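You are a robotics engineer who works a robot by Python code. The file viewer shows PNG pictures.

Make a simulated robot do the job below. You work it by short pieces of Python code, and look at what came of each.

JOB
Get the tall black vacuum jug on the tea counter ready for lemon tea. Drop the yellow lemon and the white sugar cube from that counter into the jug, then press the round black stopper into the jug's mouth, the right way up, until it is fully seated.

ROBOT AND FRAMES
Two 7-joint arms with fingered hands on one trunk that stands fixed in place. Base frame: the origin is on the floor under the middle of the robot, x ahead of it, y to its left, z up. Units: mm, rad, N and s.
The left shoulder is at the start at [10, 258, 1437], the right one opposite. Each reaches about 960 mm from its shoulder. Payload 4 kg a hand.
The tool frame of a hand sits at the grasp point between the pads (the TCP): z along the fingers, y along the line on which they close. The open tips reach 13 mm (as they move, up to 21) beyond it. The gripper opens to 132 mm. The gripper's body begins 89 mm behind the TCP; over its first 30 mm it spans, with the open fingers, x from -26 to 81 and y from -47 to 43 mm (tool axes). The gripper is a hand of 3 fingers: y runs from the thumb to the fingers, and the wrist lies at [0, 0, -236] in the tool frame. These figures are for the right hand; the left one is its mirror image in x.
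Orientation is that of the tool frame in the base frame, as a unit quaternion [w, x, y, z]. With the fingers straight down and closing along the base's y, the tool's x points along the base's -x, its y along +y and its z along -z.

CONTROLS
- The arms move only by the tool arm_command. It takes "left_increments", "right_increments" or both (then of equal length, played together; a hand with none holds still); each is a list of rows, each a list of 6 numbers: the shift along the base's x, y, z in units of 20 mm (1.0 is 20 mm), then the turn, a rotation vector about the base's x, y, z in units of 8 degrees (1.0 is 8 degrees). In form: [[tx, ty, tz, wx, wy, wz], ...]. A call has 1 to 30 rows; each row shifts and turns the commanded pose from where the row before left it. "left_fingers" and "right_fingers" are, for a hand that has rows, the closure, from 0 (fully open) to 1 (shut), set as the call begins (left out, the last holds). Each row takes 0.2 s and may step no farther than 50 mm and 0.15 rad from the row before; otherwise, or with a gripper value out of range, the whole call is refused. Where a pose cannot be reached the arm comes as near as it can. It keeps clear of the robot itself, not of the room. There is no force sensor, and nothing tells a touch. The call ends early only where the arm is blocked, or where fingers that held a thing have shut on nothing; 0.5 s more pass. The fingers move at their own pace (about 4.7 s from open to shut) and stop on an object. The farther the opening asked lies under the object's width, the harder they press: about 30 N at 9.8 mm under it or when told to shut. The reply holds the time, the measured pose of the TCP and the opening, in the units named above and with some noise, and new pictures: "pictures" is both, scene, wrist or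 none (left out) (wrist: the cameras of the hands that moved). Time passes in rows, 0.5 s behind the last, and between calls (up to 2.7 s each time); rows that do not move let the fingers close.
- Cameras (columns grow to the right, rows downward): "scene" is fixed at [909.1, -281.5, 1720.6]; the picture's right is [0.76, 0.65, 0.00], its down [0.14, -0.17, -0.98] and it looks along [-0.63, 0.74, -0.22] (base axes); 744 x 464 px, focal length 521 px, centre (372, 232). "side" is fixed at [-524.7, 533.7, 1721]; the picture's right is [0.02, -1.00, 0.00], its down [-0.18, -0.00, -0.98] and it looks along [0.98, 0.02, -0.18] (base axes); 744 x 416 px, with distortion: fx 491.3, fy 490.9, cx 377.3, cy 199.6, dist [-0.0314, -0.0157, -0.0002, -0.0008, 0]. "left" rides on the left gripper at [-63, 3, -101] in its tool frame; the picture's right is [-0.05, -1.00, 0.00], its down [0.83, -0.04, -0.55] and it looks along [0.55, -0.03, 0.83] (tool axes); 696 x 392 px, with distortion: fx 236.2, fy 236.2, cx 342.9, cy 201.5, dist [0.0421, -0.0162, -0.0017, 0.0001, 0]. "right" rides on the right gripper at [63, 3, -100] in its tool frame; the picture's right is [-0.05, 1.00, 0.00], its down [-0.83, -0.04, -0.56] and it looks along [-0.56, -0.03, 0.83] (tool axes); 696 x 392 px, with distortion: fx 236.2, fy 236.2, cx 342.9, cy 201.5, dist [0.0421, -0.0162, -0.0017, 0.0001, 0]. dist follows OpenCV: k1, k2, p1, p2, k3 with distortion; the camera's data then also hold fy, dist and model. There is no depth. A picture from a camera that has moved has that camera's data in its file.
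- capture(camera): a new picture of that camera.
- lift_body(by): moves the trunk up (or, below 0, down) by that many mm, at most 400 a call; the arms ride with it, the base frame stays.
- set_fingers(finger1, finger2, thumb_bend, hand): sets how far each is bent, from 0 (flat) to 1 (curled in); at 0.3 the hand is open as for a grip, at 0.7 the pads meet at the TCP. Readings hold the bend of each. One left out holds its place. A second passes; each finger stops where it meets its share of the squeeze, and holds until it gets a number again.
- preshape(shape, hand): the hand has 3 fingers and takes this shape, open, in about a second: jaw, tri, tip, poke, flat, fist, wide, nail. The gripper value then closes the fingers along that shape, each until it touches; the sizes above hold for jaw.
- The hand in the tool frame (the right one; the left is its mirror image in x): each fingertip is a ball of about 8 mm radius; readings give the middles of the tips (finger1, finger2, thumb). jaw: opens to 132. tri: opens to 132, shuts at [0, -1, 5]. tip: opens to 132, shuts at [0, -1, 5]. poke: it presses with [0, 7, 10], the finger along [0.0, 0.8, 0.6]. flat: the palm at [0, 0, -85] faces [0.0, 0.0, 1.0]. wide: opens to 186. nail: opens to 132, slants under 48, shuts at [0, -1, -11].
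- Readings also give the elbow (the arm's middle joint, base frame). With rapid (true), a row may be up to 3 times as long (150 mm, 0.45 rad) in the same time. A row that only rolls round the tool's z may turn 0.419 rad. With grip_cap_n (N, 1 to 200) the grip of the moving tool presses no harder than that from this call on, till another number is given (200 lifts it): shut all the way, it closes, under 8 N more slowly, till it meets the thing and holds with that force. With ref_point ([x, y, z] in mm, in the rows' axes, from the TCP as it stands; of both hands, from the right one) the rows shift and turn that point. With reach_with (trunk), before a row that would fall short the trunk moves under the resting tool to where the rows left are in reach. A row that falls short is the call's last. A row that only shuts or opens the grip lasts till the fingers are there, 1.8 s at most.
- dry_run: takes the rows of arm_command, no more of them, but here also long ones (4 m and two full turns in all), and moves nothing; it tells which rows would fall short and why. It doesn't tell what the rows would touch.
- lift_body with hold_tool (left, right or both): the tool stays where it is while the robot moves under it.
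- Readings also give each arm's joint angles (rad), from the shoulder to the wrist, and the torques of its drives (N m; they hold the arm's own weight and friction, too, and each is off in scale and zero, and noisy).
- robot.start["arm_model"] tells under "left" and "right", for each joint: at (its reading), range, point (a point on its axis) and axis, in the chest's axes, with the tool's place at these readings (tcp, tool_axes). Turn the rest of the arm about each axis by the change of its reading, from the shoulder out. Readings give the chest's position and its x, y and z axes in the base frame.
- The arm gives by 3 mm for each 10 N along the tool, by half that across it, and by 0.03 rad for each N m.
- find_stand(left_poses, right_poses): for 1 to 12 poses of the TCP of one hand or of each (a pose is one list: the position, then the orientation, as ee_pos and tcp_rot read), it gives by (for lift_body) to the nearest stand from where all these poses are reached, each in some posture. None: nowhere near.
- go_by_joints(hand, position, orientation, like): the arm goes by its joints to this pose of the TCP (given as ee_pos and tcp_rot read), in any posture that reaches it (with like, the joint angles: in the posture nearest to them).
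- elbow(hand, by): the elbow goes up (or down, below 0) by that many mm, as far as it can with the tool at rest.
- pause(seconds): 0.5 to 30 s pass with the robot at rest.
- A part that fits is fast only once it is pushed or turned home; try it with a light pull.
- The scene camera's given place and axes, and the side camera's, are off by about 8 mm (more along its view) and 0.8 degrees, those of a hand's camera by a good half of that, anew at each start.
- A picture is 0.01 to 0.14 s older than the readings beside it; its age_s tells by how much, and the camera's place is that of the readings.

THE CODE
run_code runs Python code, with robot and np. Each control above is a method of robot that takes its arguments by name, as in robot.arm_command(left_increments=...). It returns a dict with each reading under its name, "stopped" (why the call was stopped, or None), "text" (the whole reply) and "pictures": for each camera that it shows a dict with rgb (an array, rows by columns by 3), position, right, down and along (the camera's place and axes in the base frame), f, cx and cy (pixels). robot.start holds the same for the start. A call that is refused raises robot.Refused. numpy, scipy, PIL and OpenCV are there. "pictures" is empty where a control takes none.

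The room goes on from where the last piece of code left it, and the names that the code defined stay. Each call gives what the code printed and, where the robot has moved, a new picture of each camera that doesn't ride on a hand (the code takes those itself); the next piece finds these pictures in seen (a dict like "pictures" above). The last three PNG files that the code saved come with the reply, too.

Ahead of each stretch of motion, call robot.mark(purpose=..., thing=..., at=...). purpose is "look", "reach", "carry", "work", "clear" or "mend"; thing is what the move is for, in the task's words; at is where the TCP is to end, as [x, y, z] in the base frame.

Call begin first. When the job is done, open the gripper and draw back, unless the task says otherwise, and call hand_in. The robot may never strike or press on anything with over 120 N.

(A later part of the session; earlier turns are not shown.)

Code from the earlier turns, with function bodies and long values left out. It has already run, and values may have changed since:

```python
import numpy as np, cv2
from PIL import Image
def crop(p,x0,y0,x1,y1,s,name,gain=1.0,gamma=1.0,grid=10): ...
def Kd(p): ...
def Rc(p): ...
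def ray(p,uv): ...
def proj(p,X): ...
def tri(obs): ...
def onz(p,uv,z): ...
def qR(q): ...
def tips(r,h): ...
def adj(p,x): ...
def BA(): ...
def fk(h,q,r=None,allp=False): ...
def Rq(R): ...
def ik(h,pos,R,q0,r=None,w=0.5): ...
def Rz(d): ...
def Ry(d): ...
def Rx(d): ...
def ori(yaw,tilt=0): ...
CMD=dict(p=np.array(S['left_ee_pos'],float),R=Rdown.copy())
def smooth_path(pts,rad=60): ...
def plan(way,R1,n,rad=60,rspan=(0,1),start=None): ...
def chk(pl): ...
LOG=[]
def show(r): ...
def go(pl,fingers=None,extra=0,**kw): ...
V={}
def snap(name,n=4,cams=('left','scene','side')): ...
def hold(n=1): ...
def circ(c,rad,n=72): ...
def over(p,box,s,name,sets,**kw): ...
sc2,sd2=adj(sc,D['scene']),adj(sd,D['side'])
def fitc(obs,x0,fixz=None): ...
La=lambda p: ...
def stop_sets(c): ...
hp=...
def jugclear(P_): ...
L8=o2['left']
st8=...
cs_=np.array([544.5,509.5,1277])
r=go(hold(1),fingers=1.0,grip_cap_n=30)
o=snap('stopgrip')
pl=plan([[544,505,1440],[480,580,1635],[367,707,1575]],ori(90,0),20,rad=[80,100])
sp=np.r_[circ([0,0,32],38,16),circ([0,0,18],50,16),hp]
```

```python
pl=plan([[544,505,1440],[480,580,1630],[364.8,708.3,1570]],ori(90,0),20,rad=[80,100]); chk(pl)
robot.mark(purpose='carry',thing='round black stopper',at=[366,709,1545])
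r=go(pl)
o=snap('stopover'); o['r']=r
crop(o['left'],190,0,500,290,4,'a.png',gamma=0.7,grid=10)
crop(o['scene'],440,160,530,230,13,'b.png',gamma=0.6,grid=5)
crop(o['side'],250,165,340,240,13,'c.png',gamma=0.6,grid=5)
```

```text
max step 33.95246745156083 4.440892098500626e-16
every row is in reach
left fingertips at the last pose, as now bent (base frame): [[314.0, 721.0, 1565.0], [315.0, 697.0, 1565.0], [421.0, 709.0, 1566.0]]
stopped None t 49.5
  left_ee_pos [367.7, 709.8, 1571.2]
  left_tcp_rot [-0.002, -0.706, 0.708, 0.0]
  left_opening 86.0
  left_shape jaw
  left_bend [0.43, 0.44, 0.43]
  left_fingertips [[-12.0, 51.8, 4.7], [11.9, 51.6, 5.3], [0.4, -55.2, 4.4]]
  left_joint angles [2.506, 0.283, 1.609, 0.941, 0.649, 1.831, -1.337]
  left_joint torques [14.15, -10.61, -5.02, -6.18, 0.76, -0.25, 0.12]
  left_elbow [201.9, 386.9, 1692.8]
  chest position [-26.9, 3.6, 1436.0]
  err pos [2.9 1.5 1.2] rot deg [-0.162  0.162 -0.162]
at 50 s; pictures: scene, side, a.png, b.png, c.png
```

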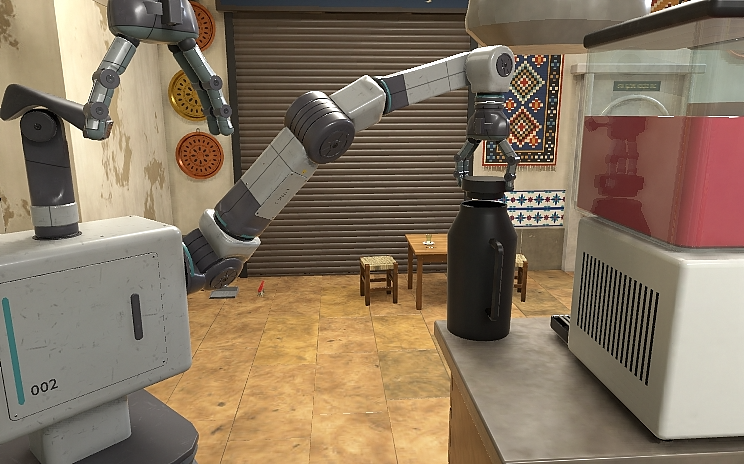

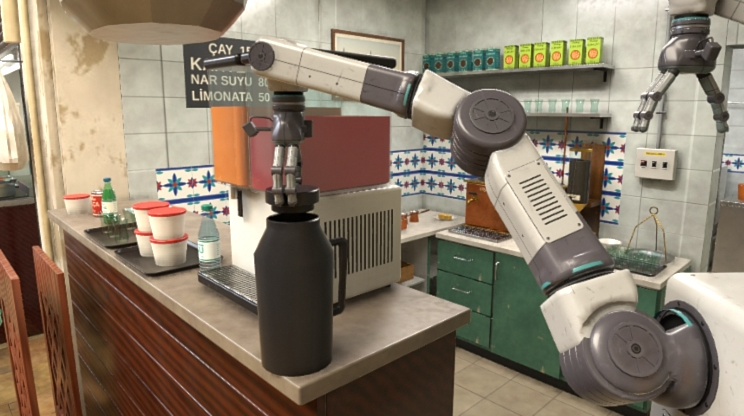

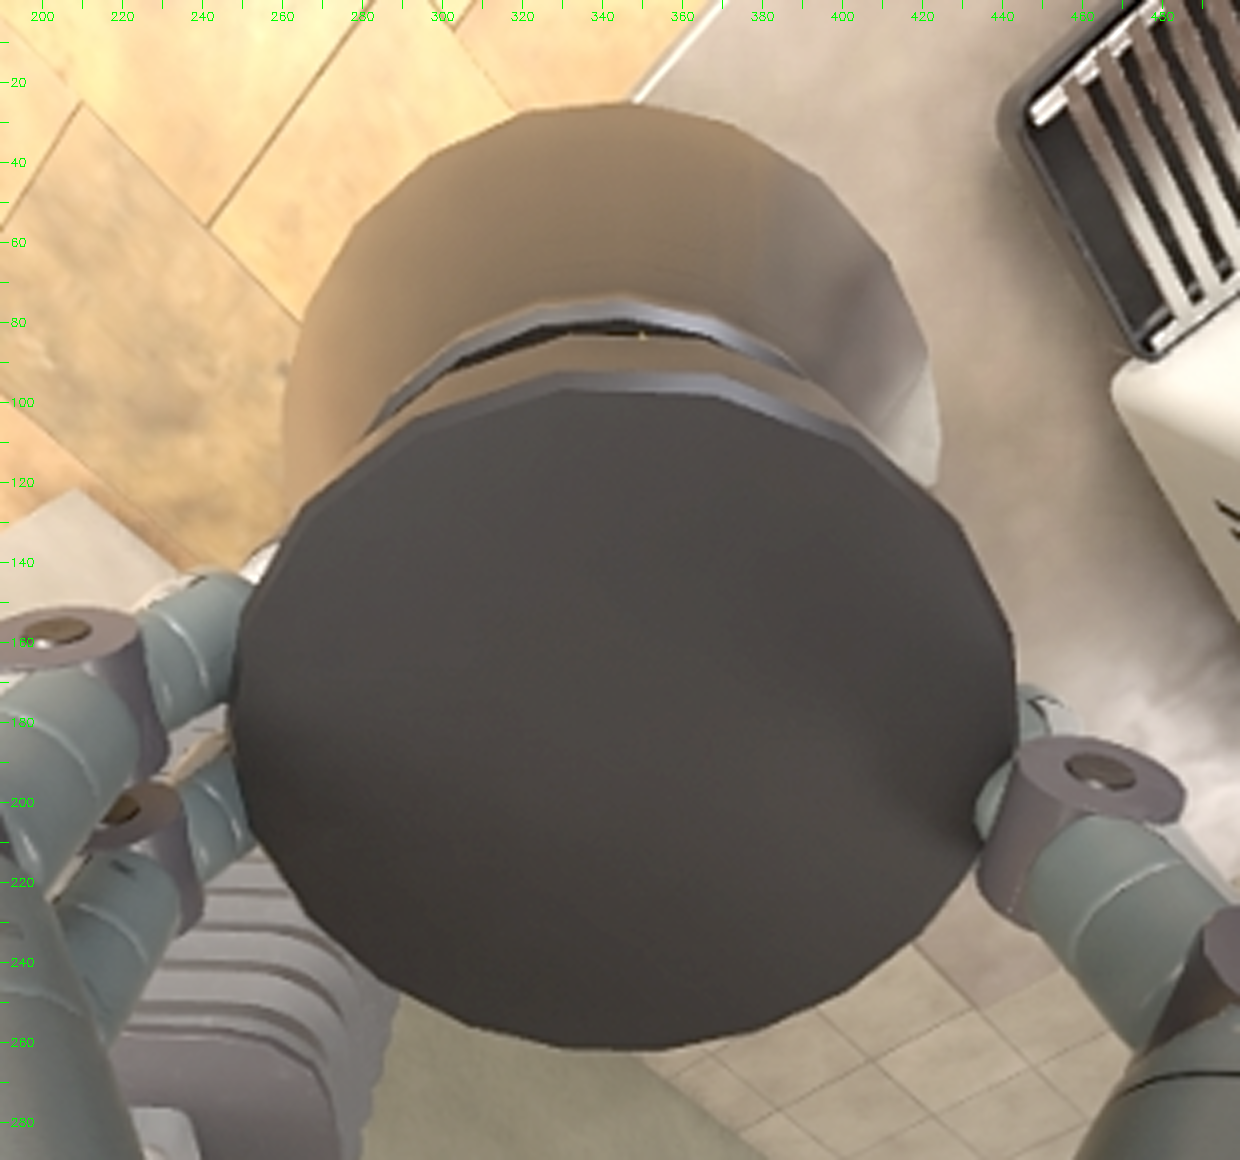

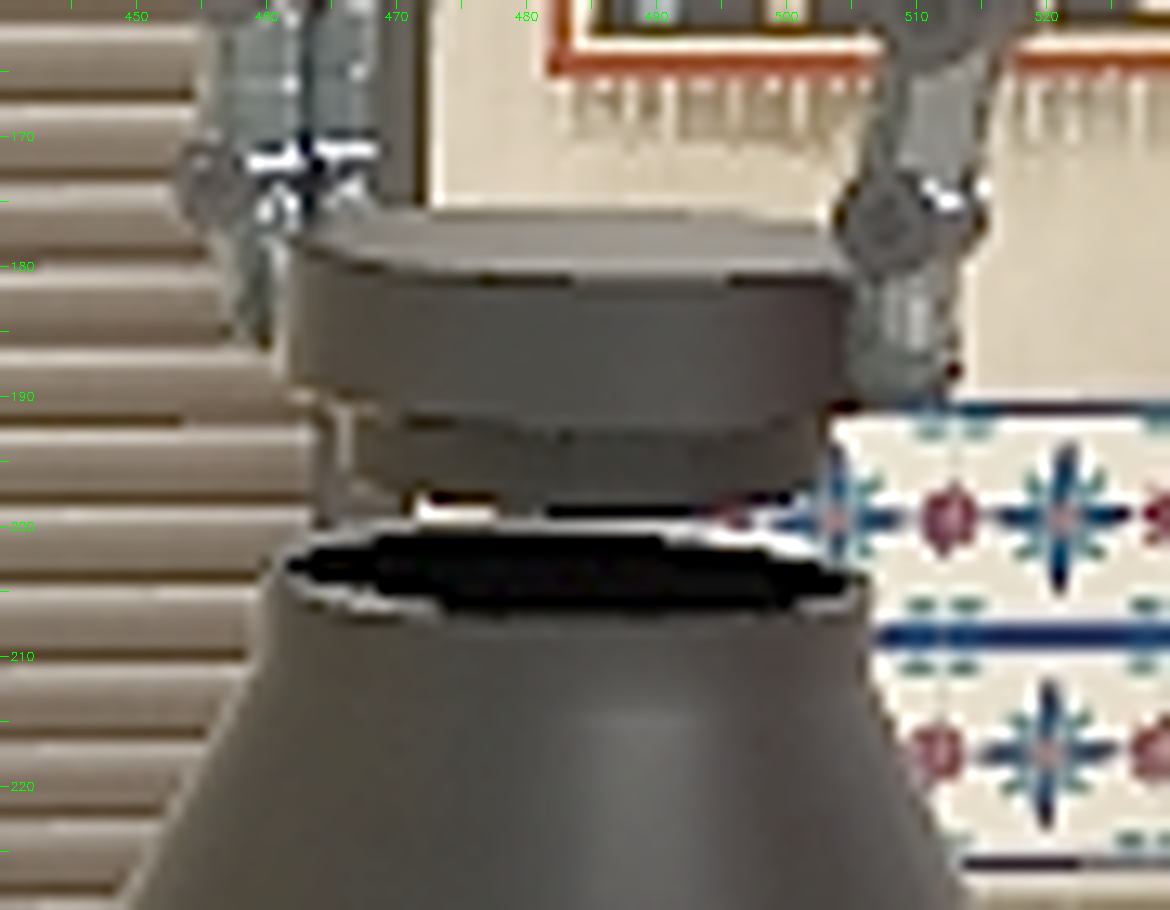

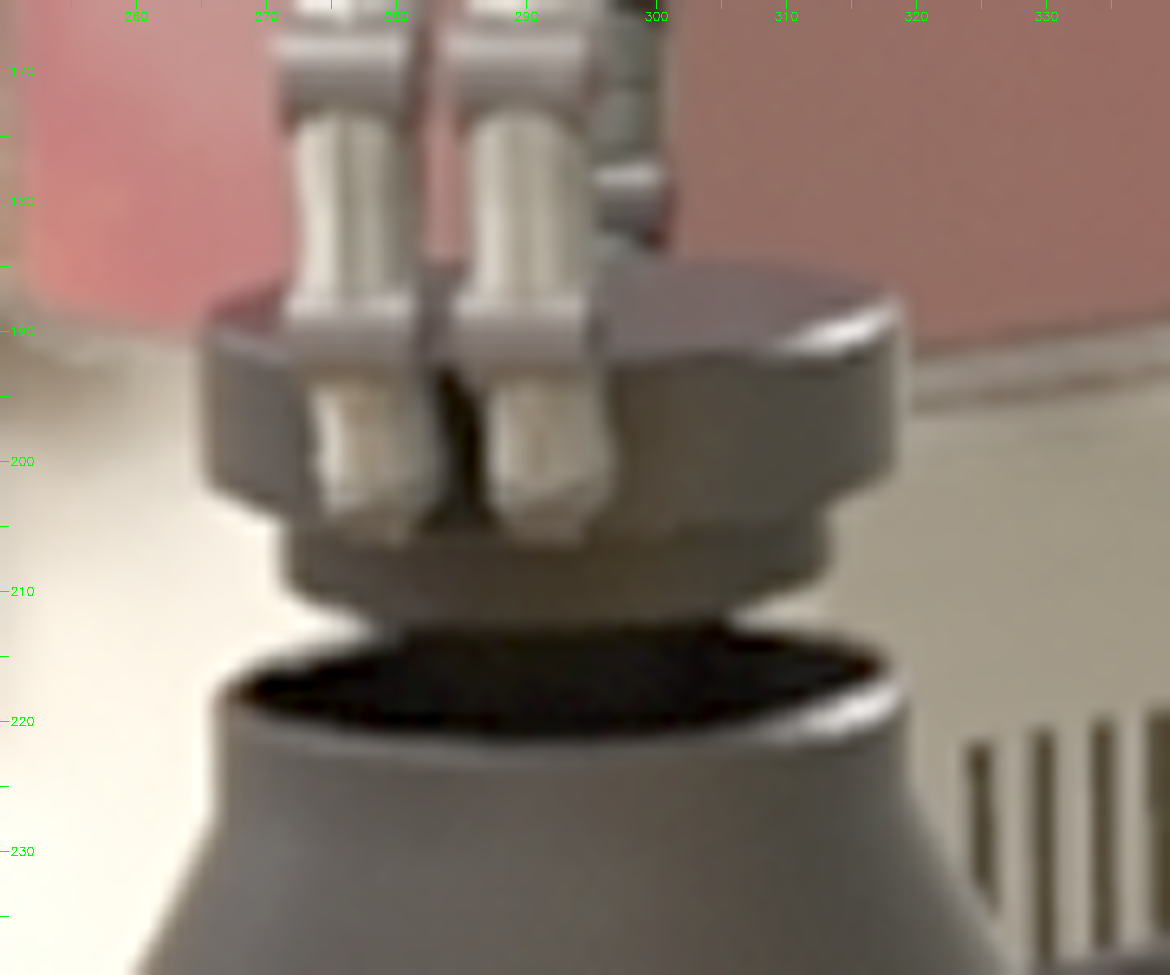

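```python
r_free=r
def force(r,r0):
    q=np.array(r['left_joint angles']); p0,_=fk('left',q,r)
    J=np.array([(fk('left',q+1e-4*np.eye(7)[i],r)[0]-p0)/1e-4/1000 for i in range(7)])
    return np.linalg.lstsq(J,-(np.array(r['left_joint torques'])-r0['left_joint torques']),rcond=None)[0]
def steps(ds):
    ds=np.array(ds,float); ps=CMD['p']+np.r_[[np.zeros(3)],np.cumsum(ds,0)]
    return dict(rows=[[float(a) for a in np.r_[d/20,0,0,0]] for d in ds],ps=ps,Rs=np.array([CMD['R']]*len(ps)))
robot.mark(purpose='work',thing='round black stopper',at=[366,709,1541])
r=go(steps([[-1,-.2,-3],[-1,-.2,-5],[0,0,-6],[0,0,-5],[0,0,-4],[0,0,-4],[0,0,-3],[0,0,-3],[0,0,-2],[0,0,-2]]))
print('F',force(r,r_free))
o=snap('press1'); o['r']=r
def views(o):
    crop(o['left'],190,0,500,290,4,'a.png',gamma=0.7,grid=10)
    crop(o['scene'],440,160,530,230,13,'b.png',gamma=0.6,grid=5)
    crop(o['side'],250,165,340,240,13,'c.png',gamma=0.6,grid=5)
views(o)
```

```text
stopped None t 51.8
  left_ee_pos [364.4, 708.7, 1539.5]
  left_tcp_rot [0.0, -0.706, 0.708, 0.003]
  left_opening 85.7
  left_shape jaw
  left_bend [0.44, 0.44, 0.44]
  left_fingertips [[-12.0, 51.8, 4.7], [11.9, 51.6, 5.3], [0.4, -55.2, 4.4]]
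  left_joint angles [2.503, 0.237, 1.653, 1.082, 0.621, 1.724, -1.365]
  left_joint torques [9.25, -5.9, -1.97, -3.03, 0.33, 0.39, 0.1]
  left_elbow [204.0, 367.8, 1695.7]
  chest position [-28.0, 1.3, 1436.9]
  err pos [1.6 0.8 6.5] rot deg [ 0.243  0.243 -0.162]
F [-1.366  0.735 13.549]
at 52 s; pictures: scene, side, a.png, b.png, c.png
```

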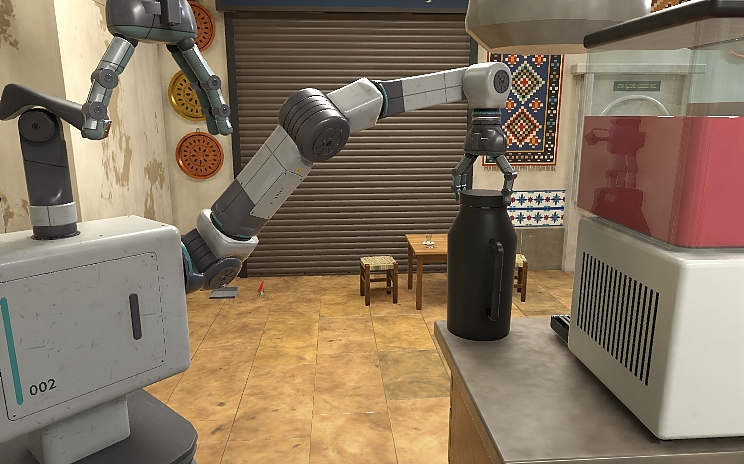

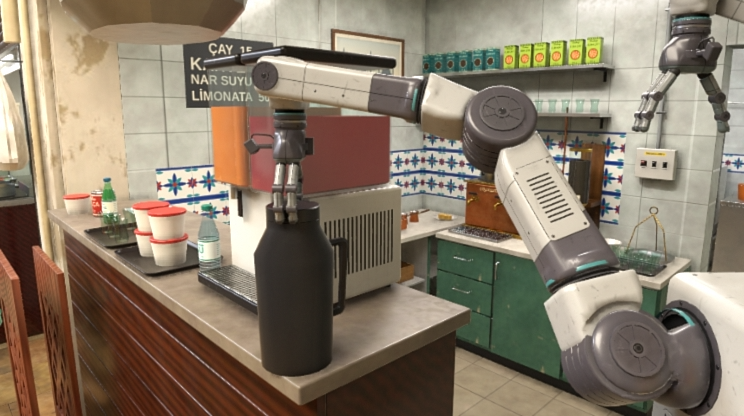

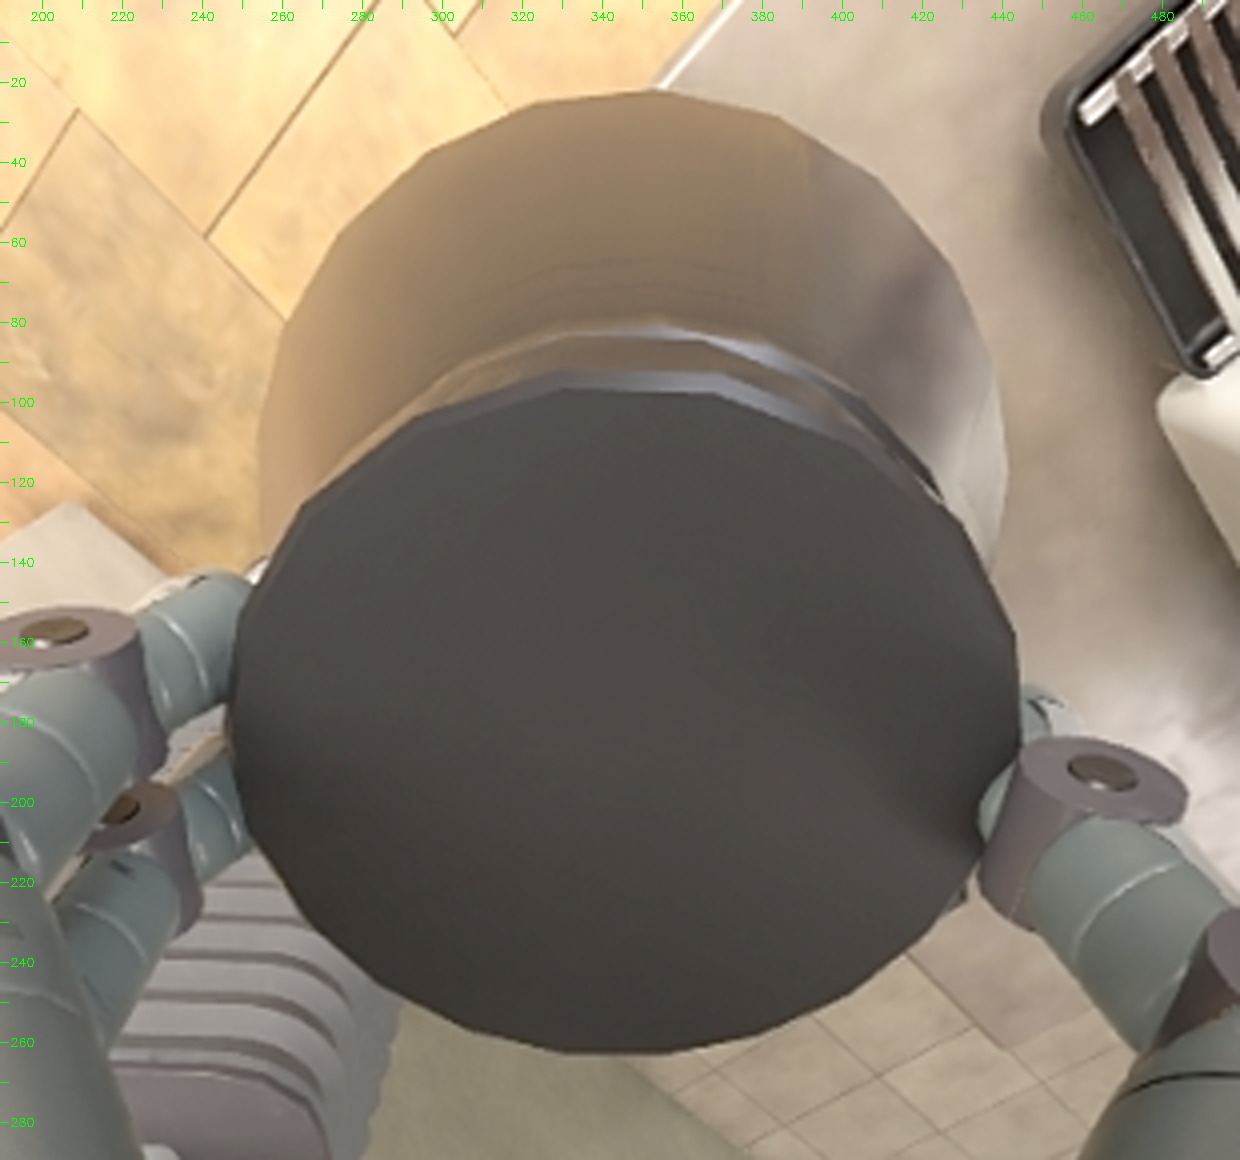

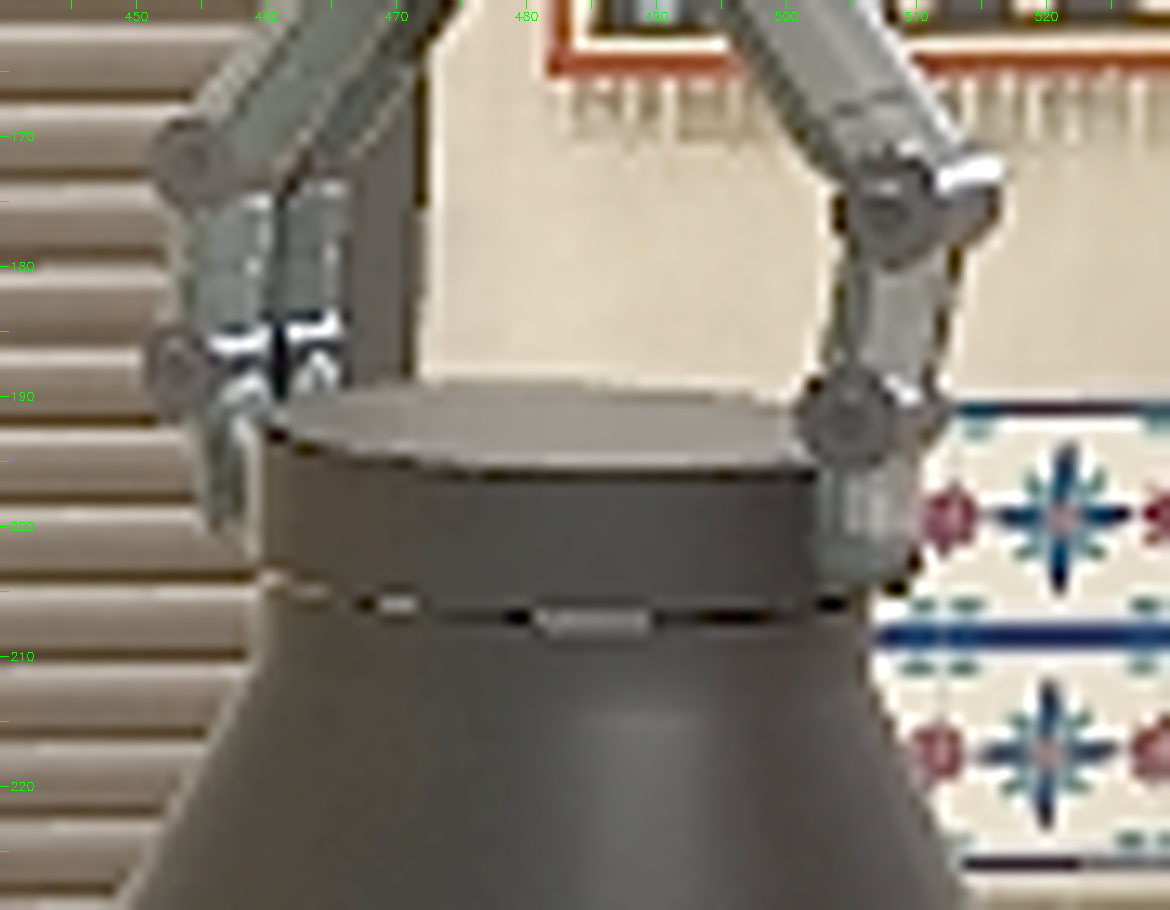

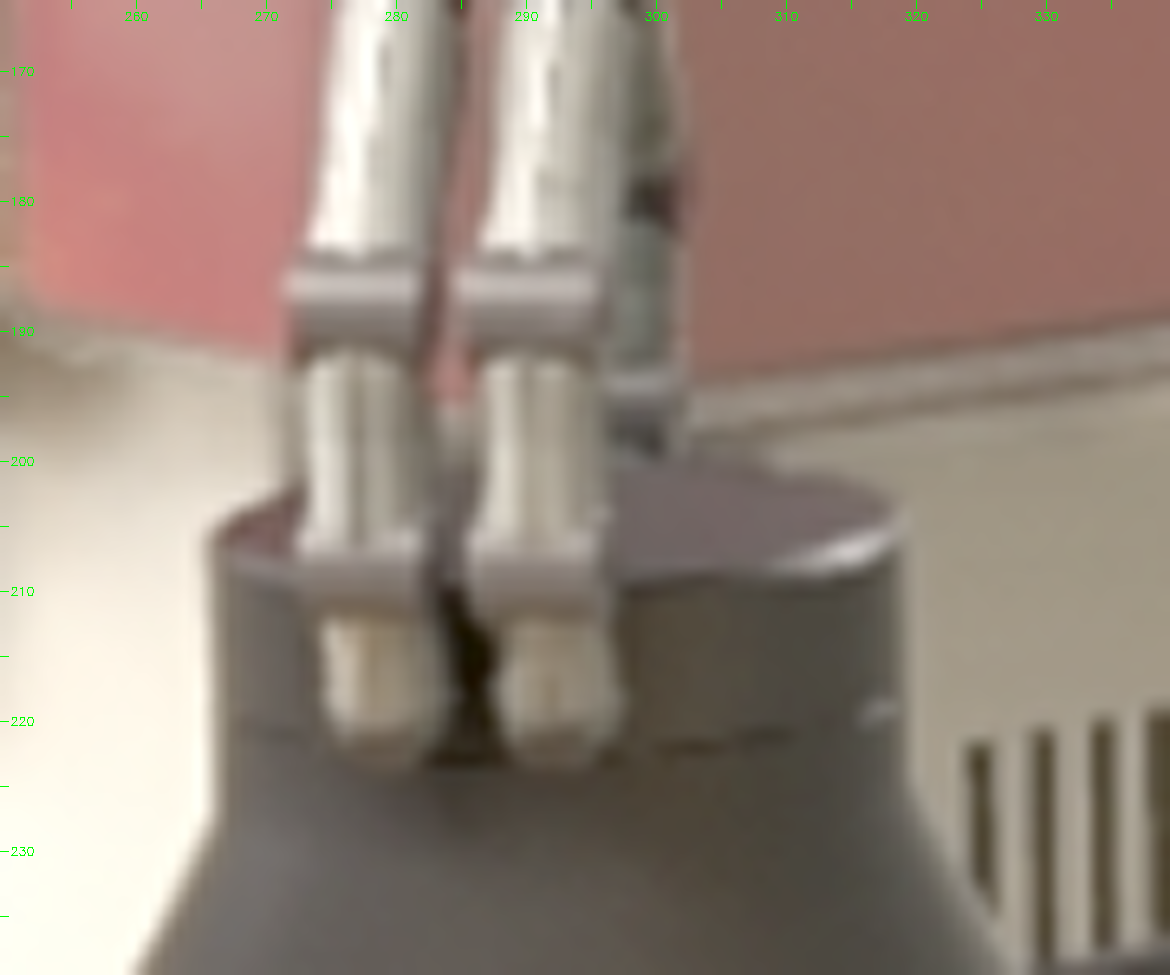

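```python
r=go(steps([[.4,0,-2],[.4,0,-2.5],[0,0,-2],[0,0,-1.5]]))
print('F',force(r,r_free))
o=snap('press2'); o['r']=r; views(o)
```

```text
stopped None t 52.7
  left_ee_pos [363.8, 708.2, 1539.4]
  left_tcp_rot [0.003, -0.705, 0.709, 0.004]
  left_opening 84.6
  left_shape jaw
  left_bend [0.44, 0.44, 0.44]
  left_fingertips [[-12.0, 51.8, 4.7], [11.9, 51.6, 5.3], [0.4, -55.2, 4.4]]
  left_joint angles [2.499, 0.232, 1.655, 1.089, 0.625, 1.717, -1.365]
  left_joint torques [4.21, -2.38, 1.78, 2.07, -0.3, 0.86, 0.03]
  left_elbow [207.1, 365.9, 1693.8]
  chest position [-29.6, 0.6, 1436.9]
  err pos [ 0.2  0.3 14.4] rot deg [ 0.567  0.081 -0.324]
F [-1.361  5.392 28.277]
at 53 s; pictures: scene, side, a.png, b.png, c.png
```

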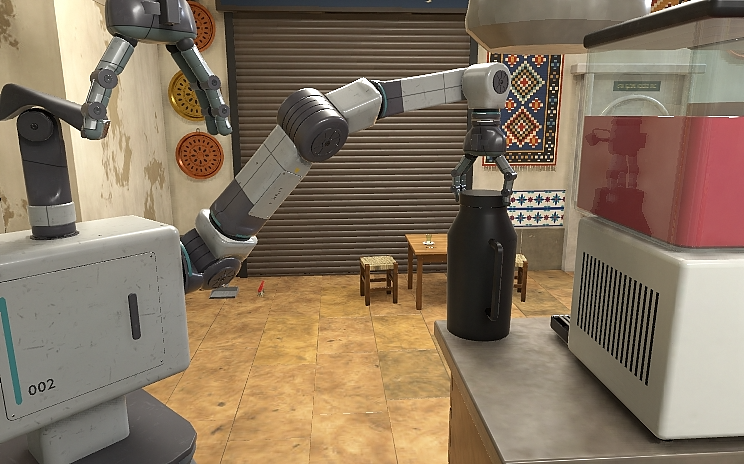

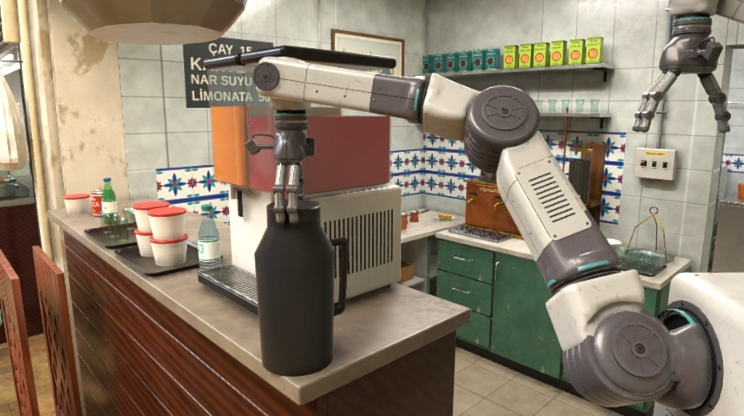

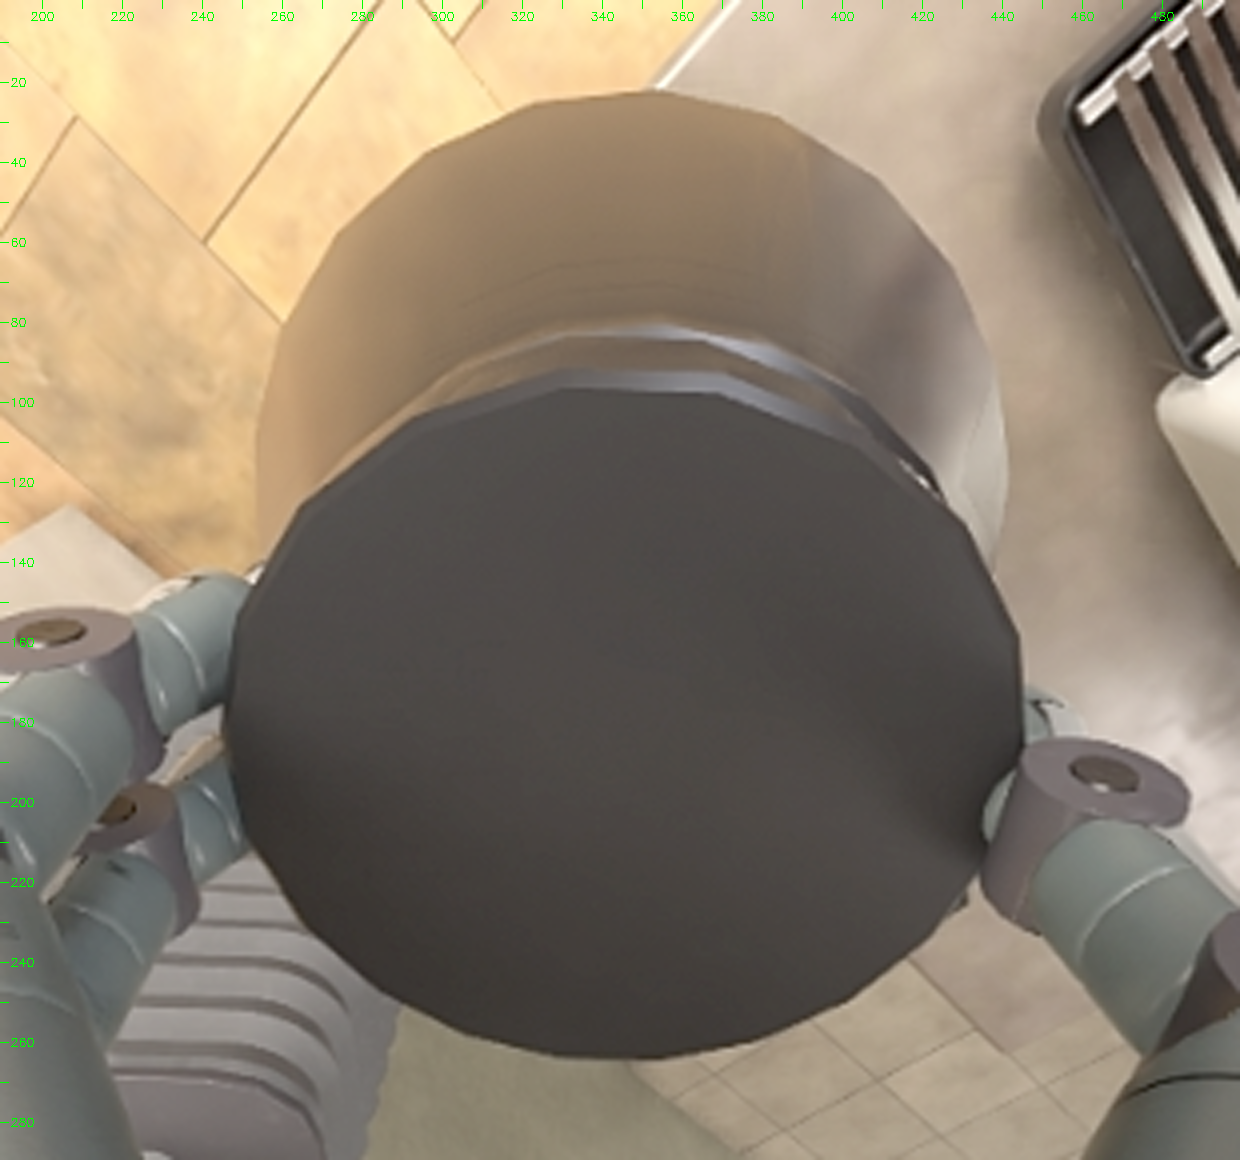

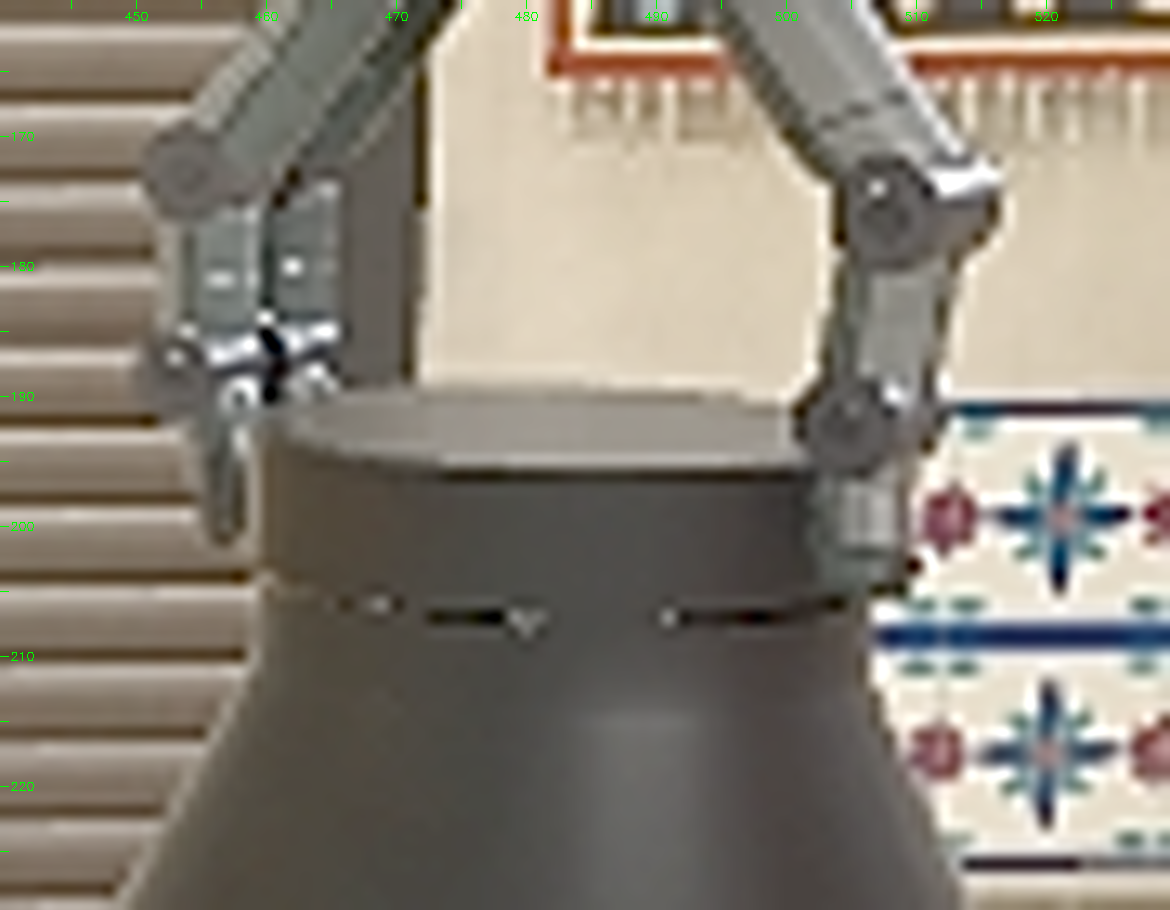

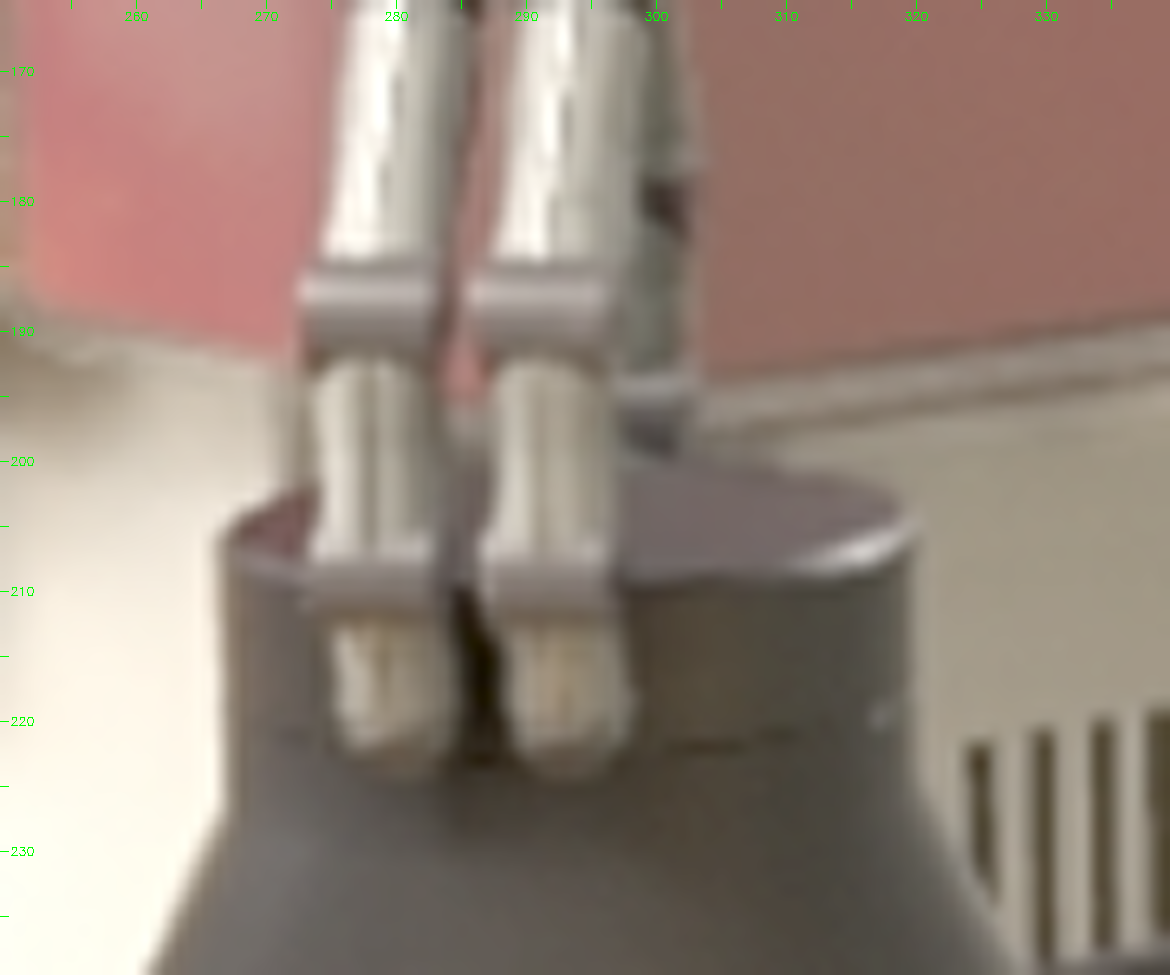

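```python
r=go(steps([[0,0,3],[0,0,5],[0,0,5],[0,0,3],[0,0,2]]))
print('F',force(r,r_free),CMD['p'])
o=snap('pull1'); o['r']=r; views(o)
```

```text
stopped None t 54.3
  left_ee_pos [363.1, 708.6, 1542.7]
  left_tcp_rot [-0.002, -0.706, 0.708, 0.0]
  left_opening 84.4
  left_shape jaw
  left_bend [0.44, 0.44, 0.44]
  left_fingertips [[-12.2, 50.4, 4.6], [11.9, 51.6, 5.3], [0.2, -56.1, 4.4]]
  left_joint angles [2.505, 0.237, 1.648, 1.075, 0.625, 1.738, -1.361]
  left_joint torques [14.99, -11.05, -5.32, -6.31, 0.81, -0.29, 0.09]
  left_elbow [203.0, 367.2, 1695.4]
  chest position [-26.8, 3.5, 1436.4]
  err pos [-0.5  0.7 -0.3] rot deg [-0.162  0.162 -0.162]
F [ 0.645  0.251 -1.563] [ 363.6  707.9 1543. ]
at 54 s; pictures: scene, side, a.png, b.png, c.png
```

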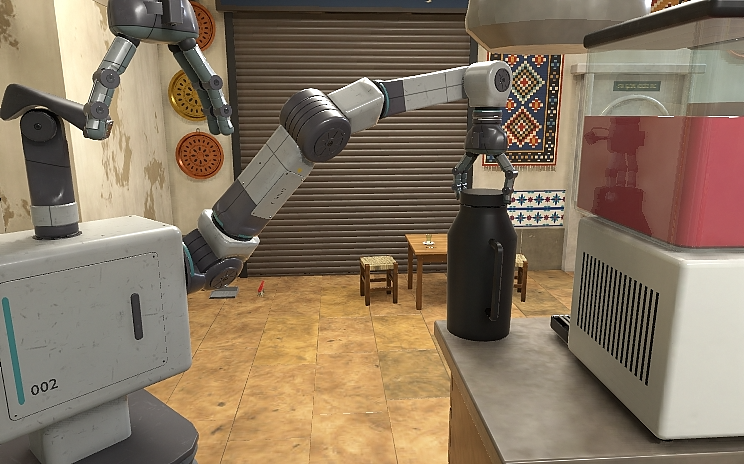

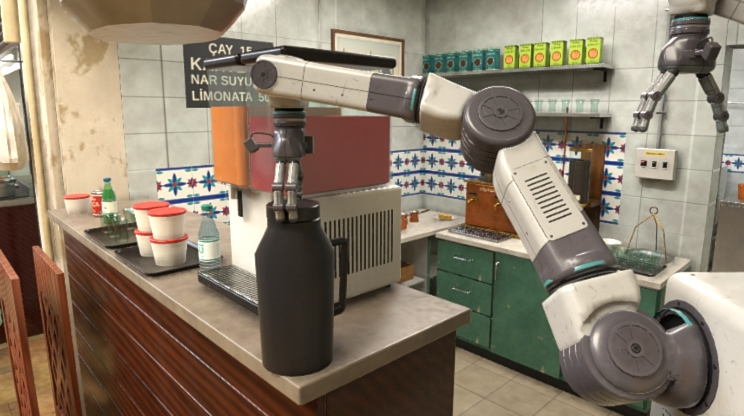

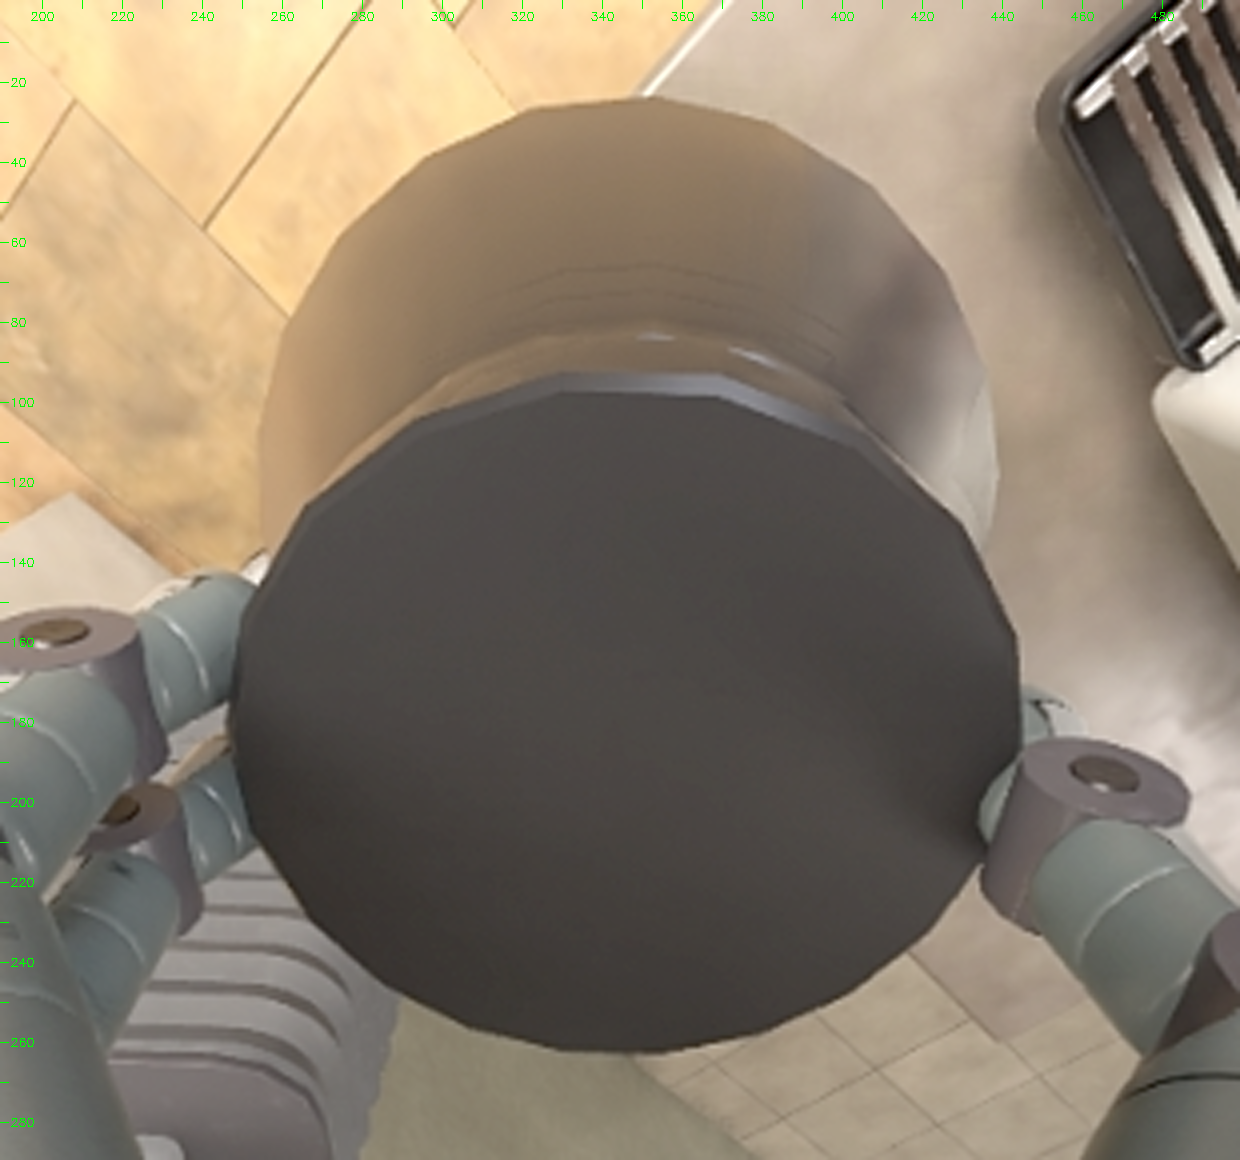

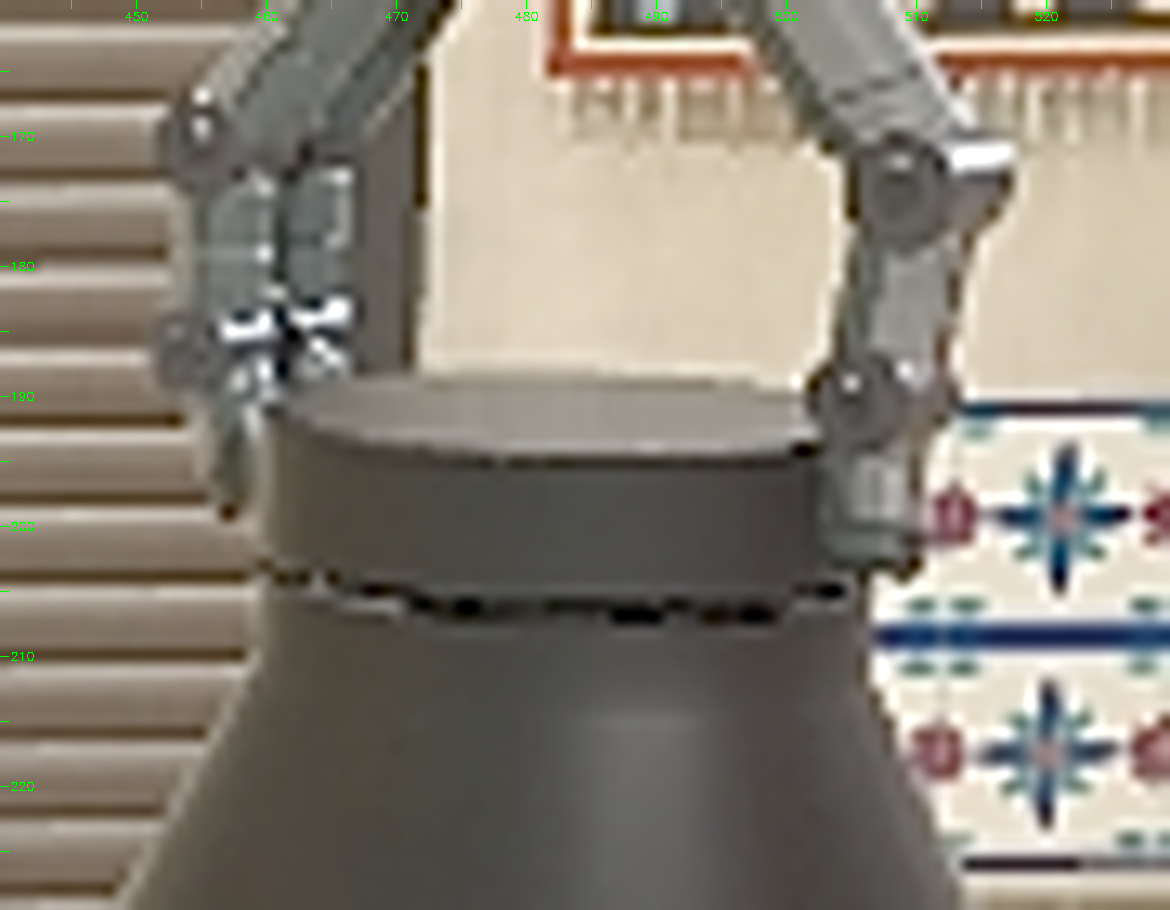

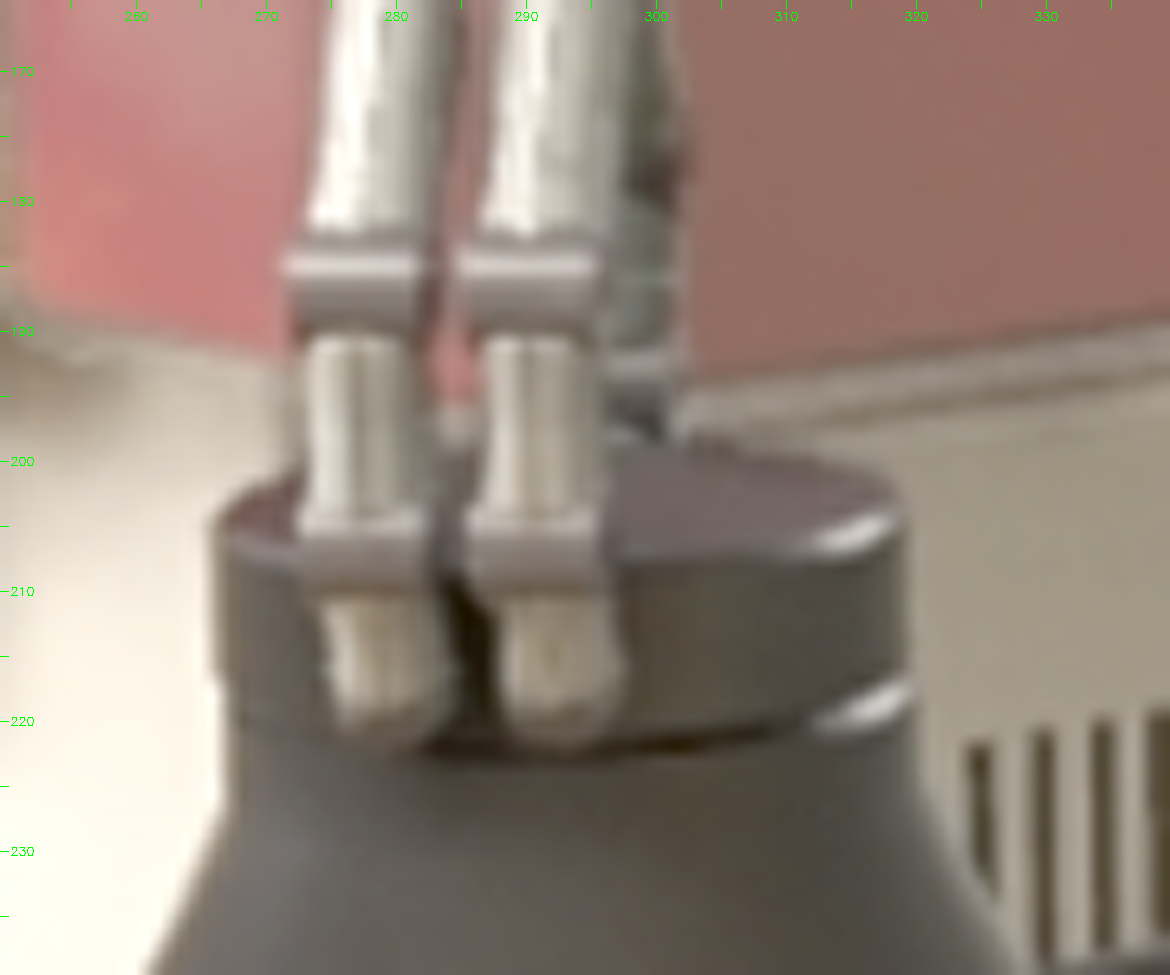

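```python
def edge(img,v0,v1,u0,u1):
    g=img[v0:v1,u0:u1].astype(float).mean(2).mean(0); d=np.abs(np.diff(g)); i=d.argmax(); a=max(0,i-2); w=d[a:i+3]**2
    return round(u0+.5+(np.arange(a,a+len(w))*w).sum()/w.sum(),2)
def edgev(img,v0,v1,u0,u1): return edge(img.transpose(1,0,2),u0,u1,v0,v1)
def meas(n):
    I=V[n]['side']['rgb']; J=V[n]['scene']['rgb']
    print(n.ljust(10),'side cap',edge(I,208,215,261,271),edge(I,208,215,315,323),'neck',edge(I,221,225,261,271),edge(I,221,224,315,323),'body',edge(I,255,262,249,260),'base',edge(I,345,355,256,266),edge(I,345,355,327,337),edgev(I,370,380,290,298),
      '| scene body',edge(J,236,246,512,522),'base',edge(J,322,327,443,452),edge(J,322,327,505,514),edgev(J,335,344,476,488))
for n in ['start','sugardrop','stopover','press1','press2','pull1']: meas(n)
ims=[cv2.resize((255*(V[n]['left']['rgb'][65:140,255:440]/255.)**0.6).astype(np.uint8),None,fx=6,fy=6,interpolation=cv2.INTER_CUBIC) for n in ['press1','press2','pull1']]
Image.fromarray(np.concatenate(ims,0)).save('a.png')
for r_ in LOG[-4:]: print(r_['text'][:200].replace('\n',' | '))
```

```text
start      side cap 269.15 316.24 neck 265.86 319.24 body 253.65 base 260.39 331.39 376.25 | scene body 520.49 base 446.5 509.5 340.47
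sugardrop  side cap 269.15 316.19 neck 265.86 319.22 body 253.65 base 260.41 331.35 376.24 | scene body 520.49 base 446.5 509.49 340.47
stopover   side cap 268.74 316.4 neck 265.86 319.24 body 253.65 base 260.42 331.14 376.23 | scene body 520.49 base 446.5 509.49 340.47
press1     side cap 265.61 318.89 neck 265.87 319.22 body 253.65 base 260.42 331.14 376.23 | scene body 520.49 base 446.5 509.49 340.47
press2     side cap 266.33 319.59 neck 266.67 319.8 body 254.39 base 260.86 331.66 376.17 | scene body 520.49 base 446.52 509.5 340.58
pull1      side cap 265.81 319.22 neck 266.71 320.02 body 254.54 base 261.07 331.88 376.15 | scene body 520.49 base 446.52 509.51 340.83
t: 49.5 | left_ee_pos: [367.7, 709.8, 1571.2] | left_tcp_rot: [-0.002, -0.706, 0.708, 0.0] | left_opening: 86.0 | left_shape: jaw | left_bend: [0.43, 0.44, 0.43] | left_fingertips: [[-12.0, 51.8, 4.7], [11.9, 51.
t: 51.8 | left_ee_pos: [364.4, 708.7, 1539.5] | left_tcp_rot: [0.0, -0.706, 0.708, 0.003] | left_opening: 85.7 | left_shape: jaw | left_bend: [0.44, 0.44, 0.44] | left_fingertips: [[-12.0, 51.8, 4.7], [11.9, 51.6
t: 52.7 | left_ee_pos: [363.8, 708.2, 1539.4] | left_tcp_rot: [0.003, -0.705, 0.709, 0.004] | left_opening: 84.6 | left_shape: jaw | left_bend: [0.44, 0.44, 0.44] | left_fingertips: [[-12.0, 51.8, 4.7], [11.9, 51
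t: 54.3 | left_ee_pos: [363.1, 708.6, 1542.7] | left_tcp_rot: [-0.002, -0.706, 0.708, 0.0] | left_opening: 84.4 | left_shape: jaw | left_bend: [0.44, 0.44, 0.44] | left_fingertips: [[-12.2, 50.4, 4.6], [11.9, 51.
at 54 s; pictures: a.png
```

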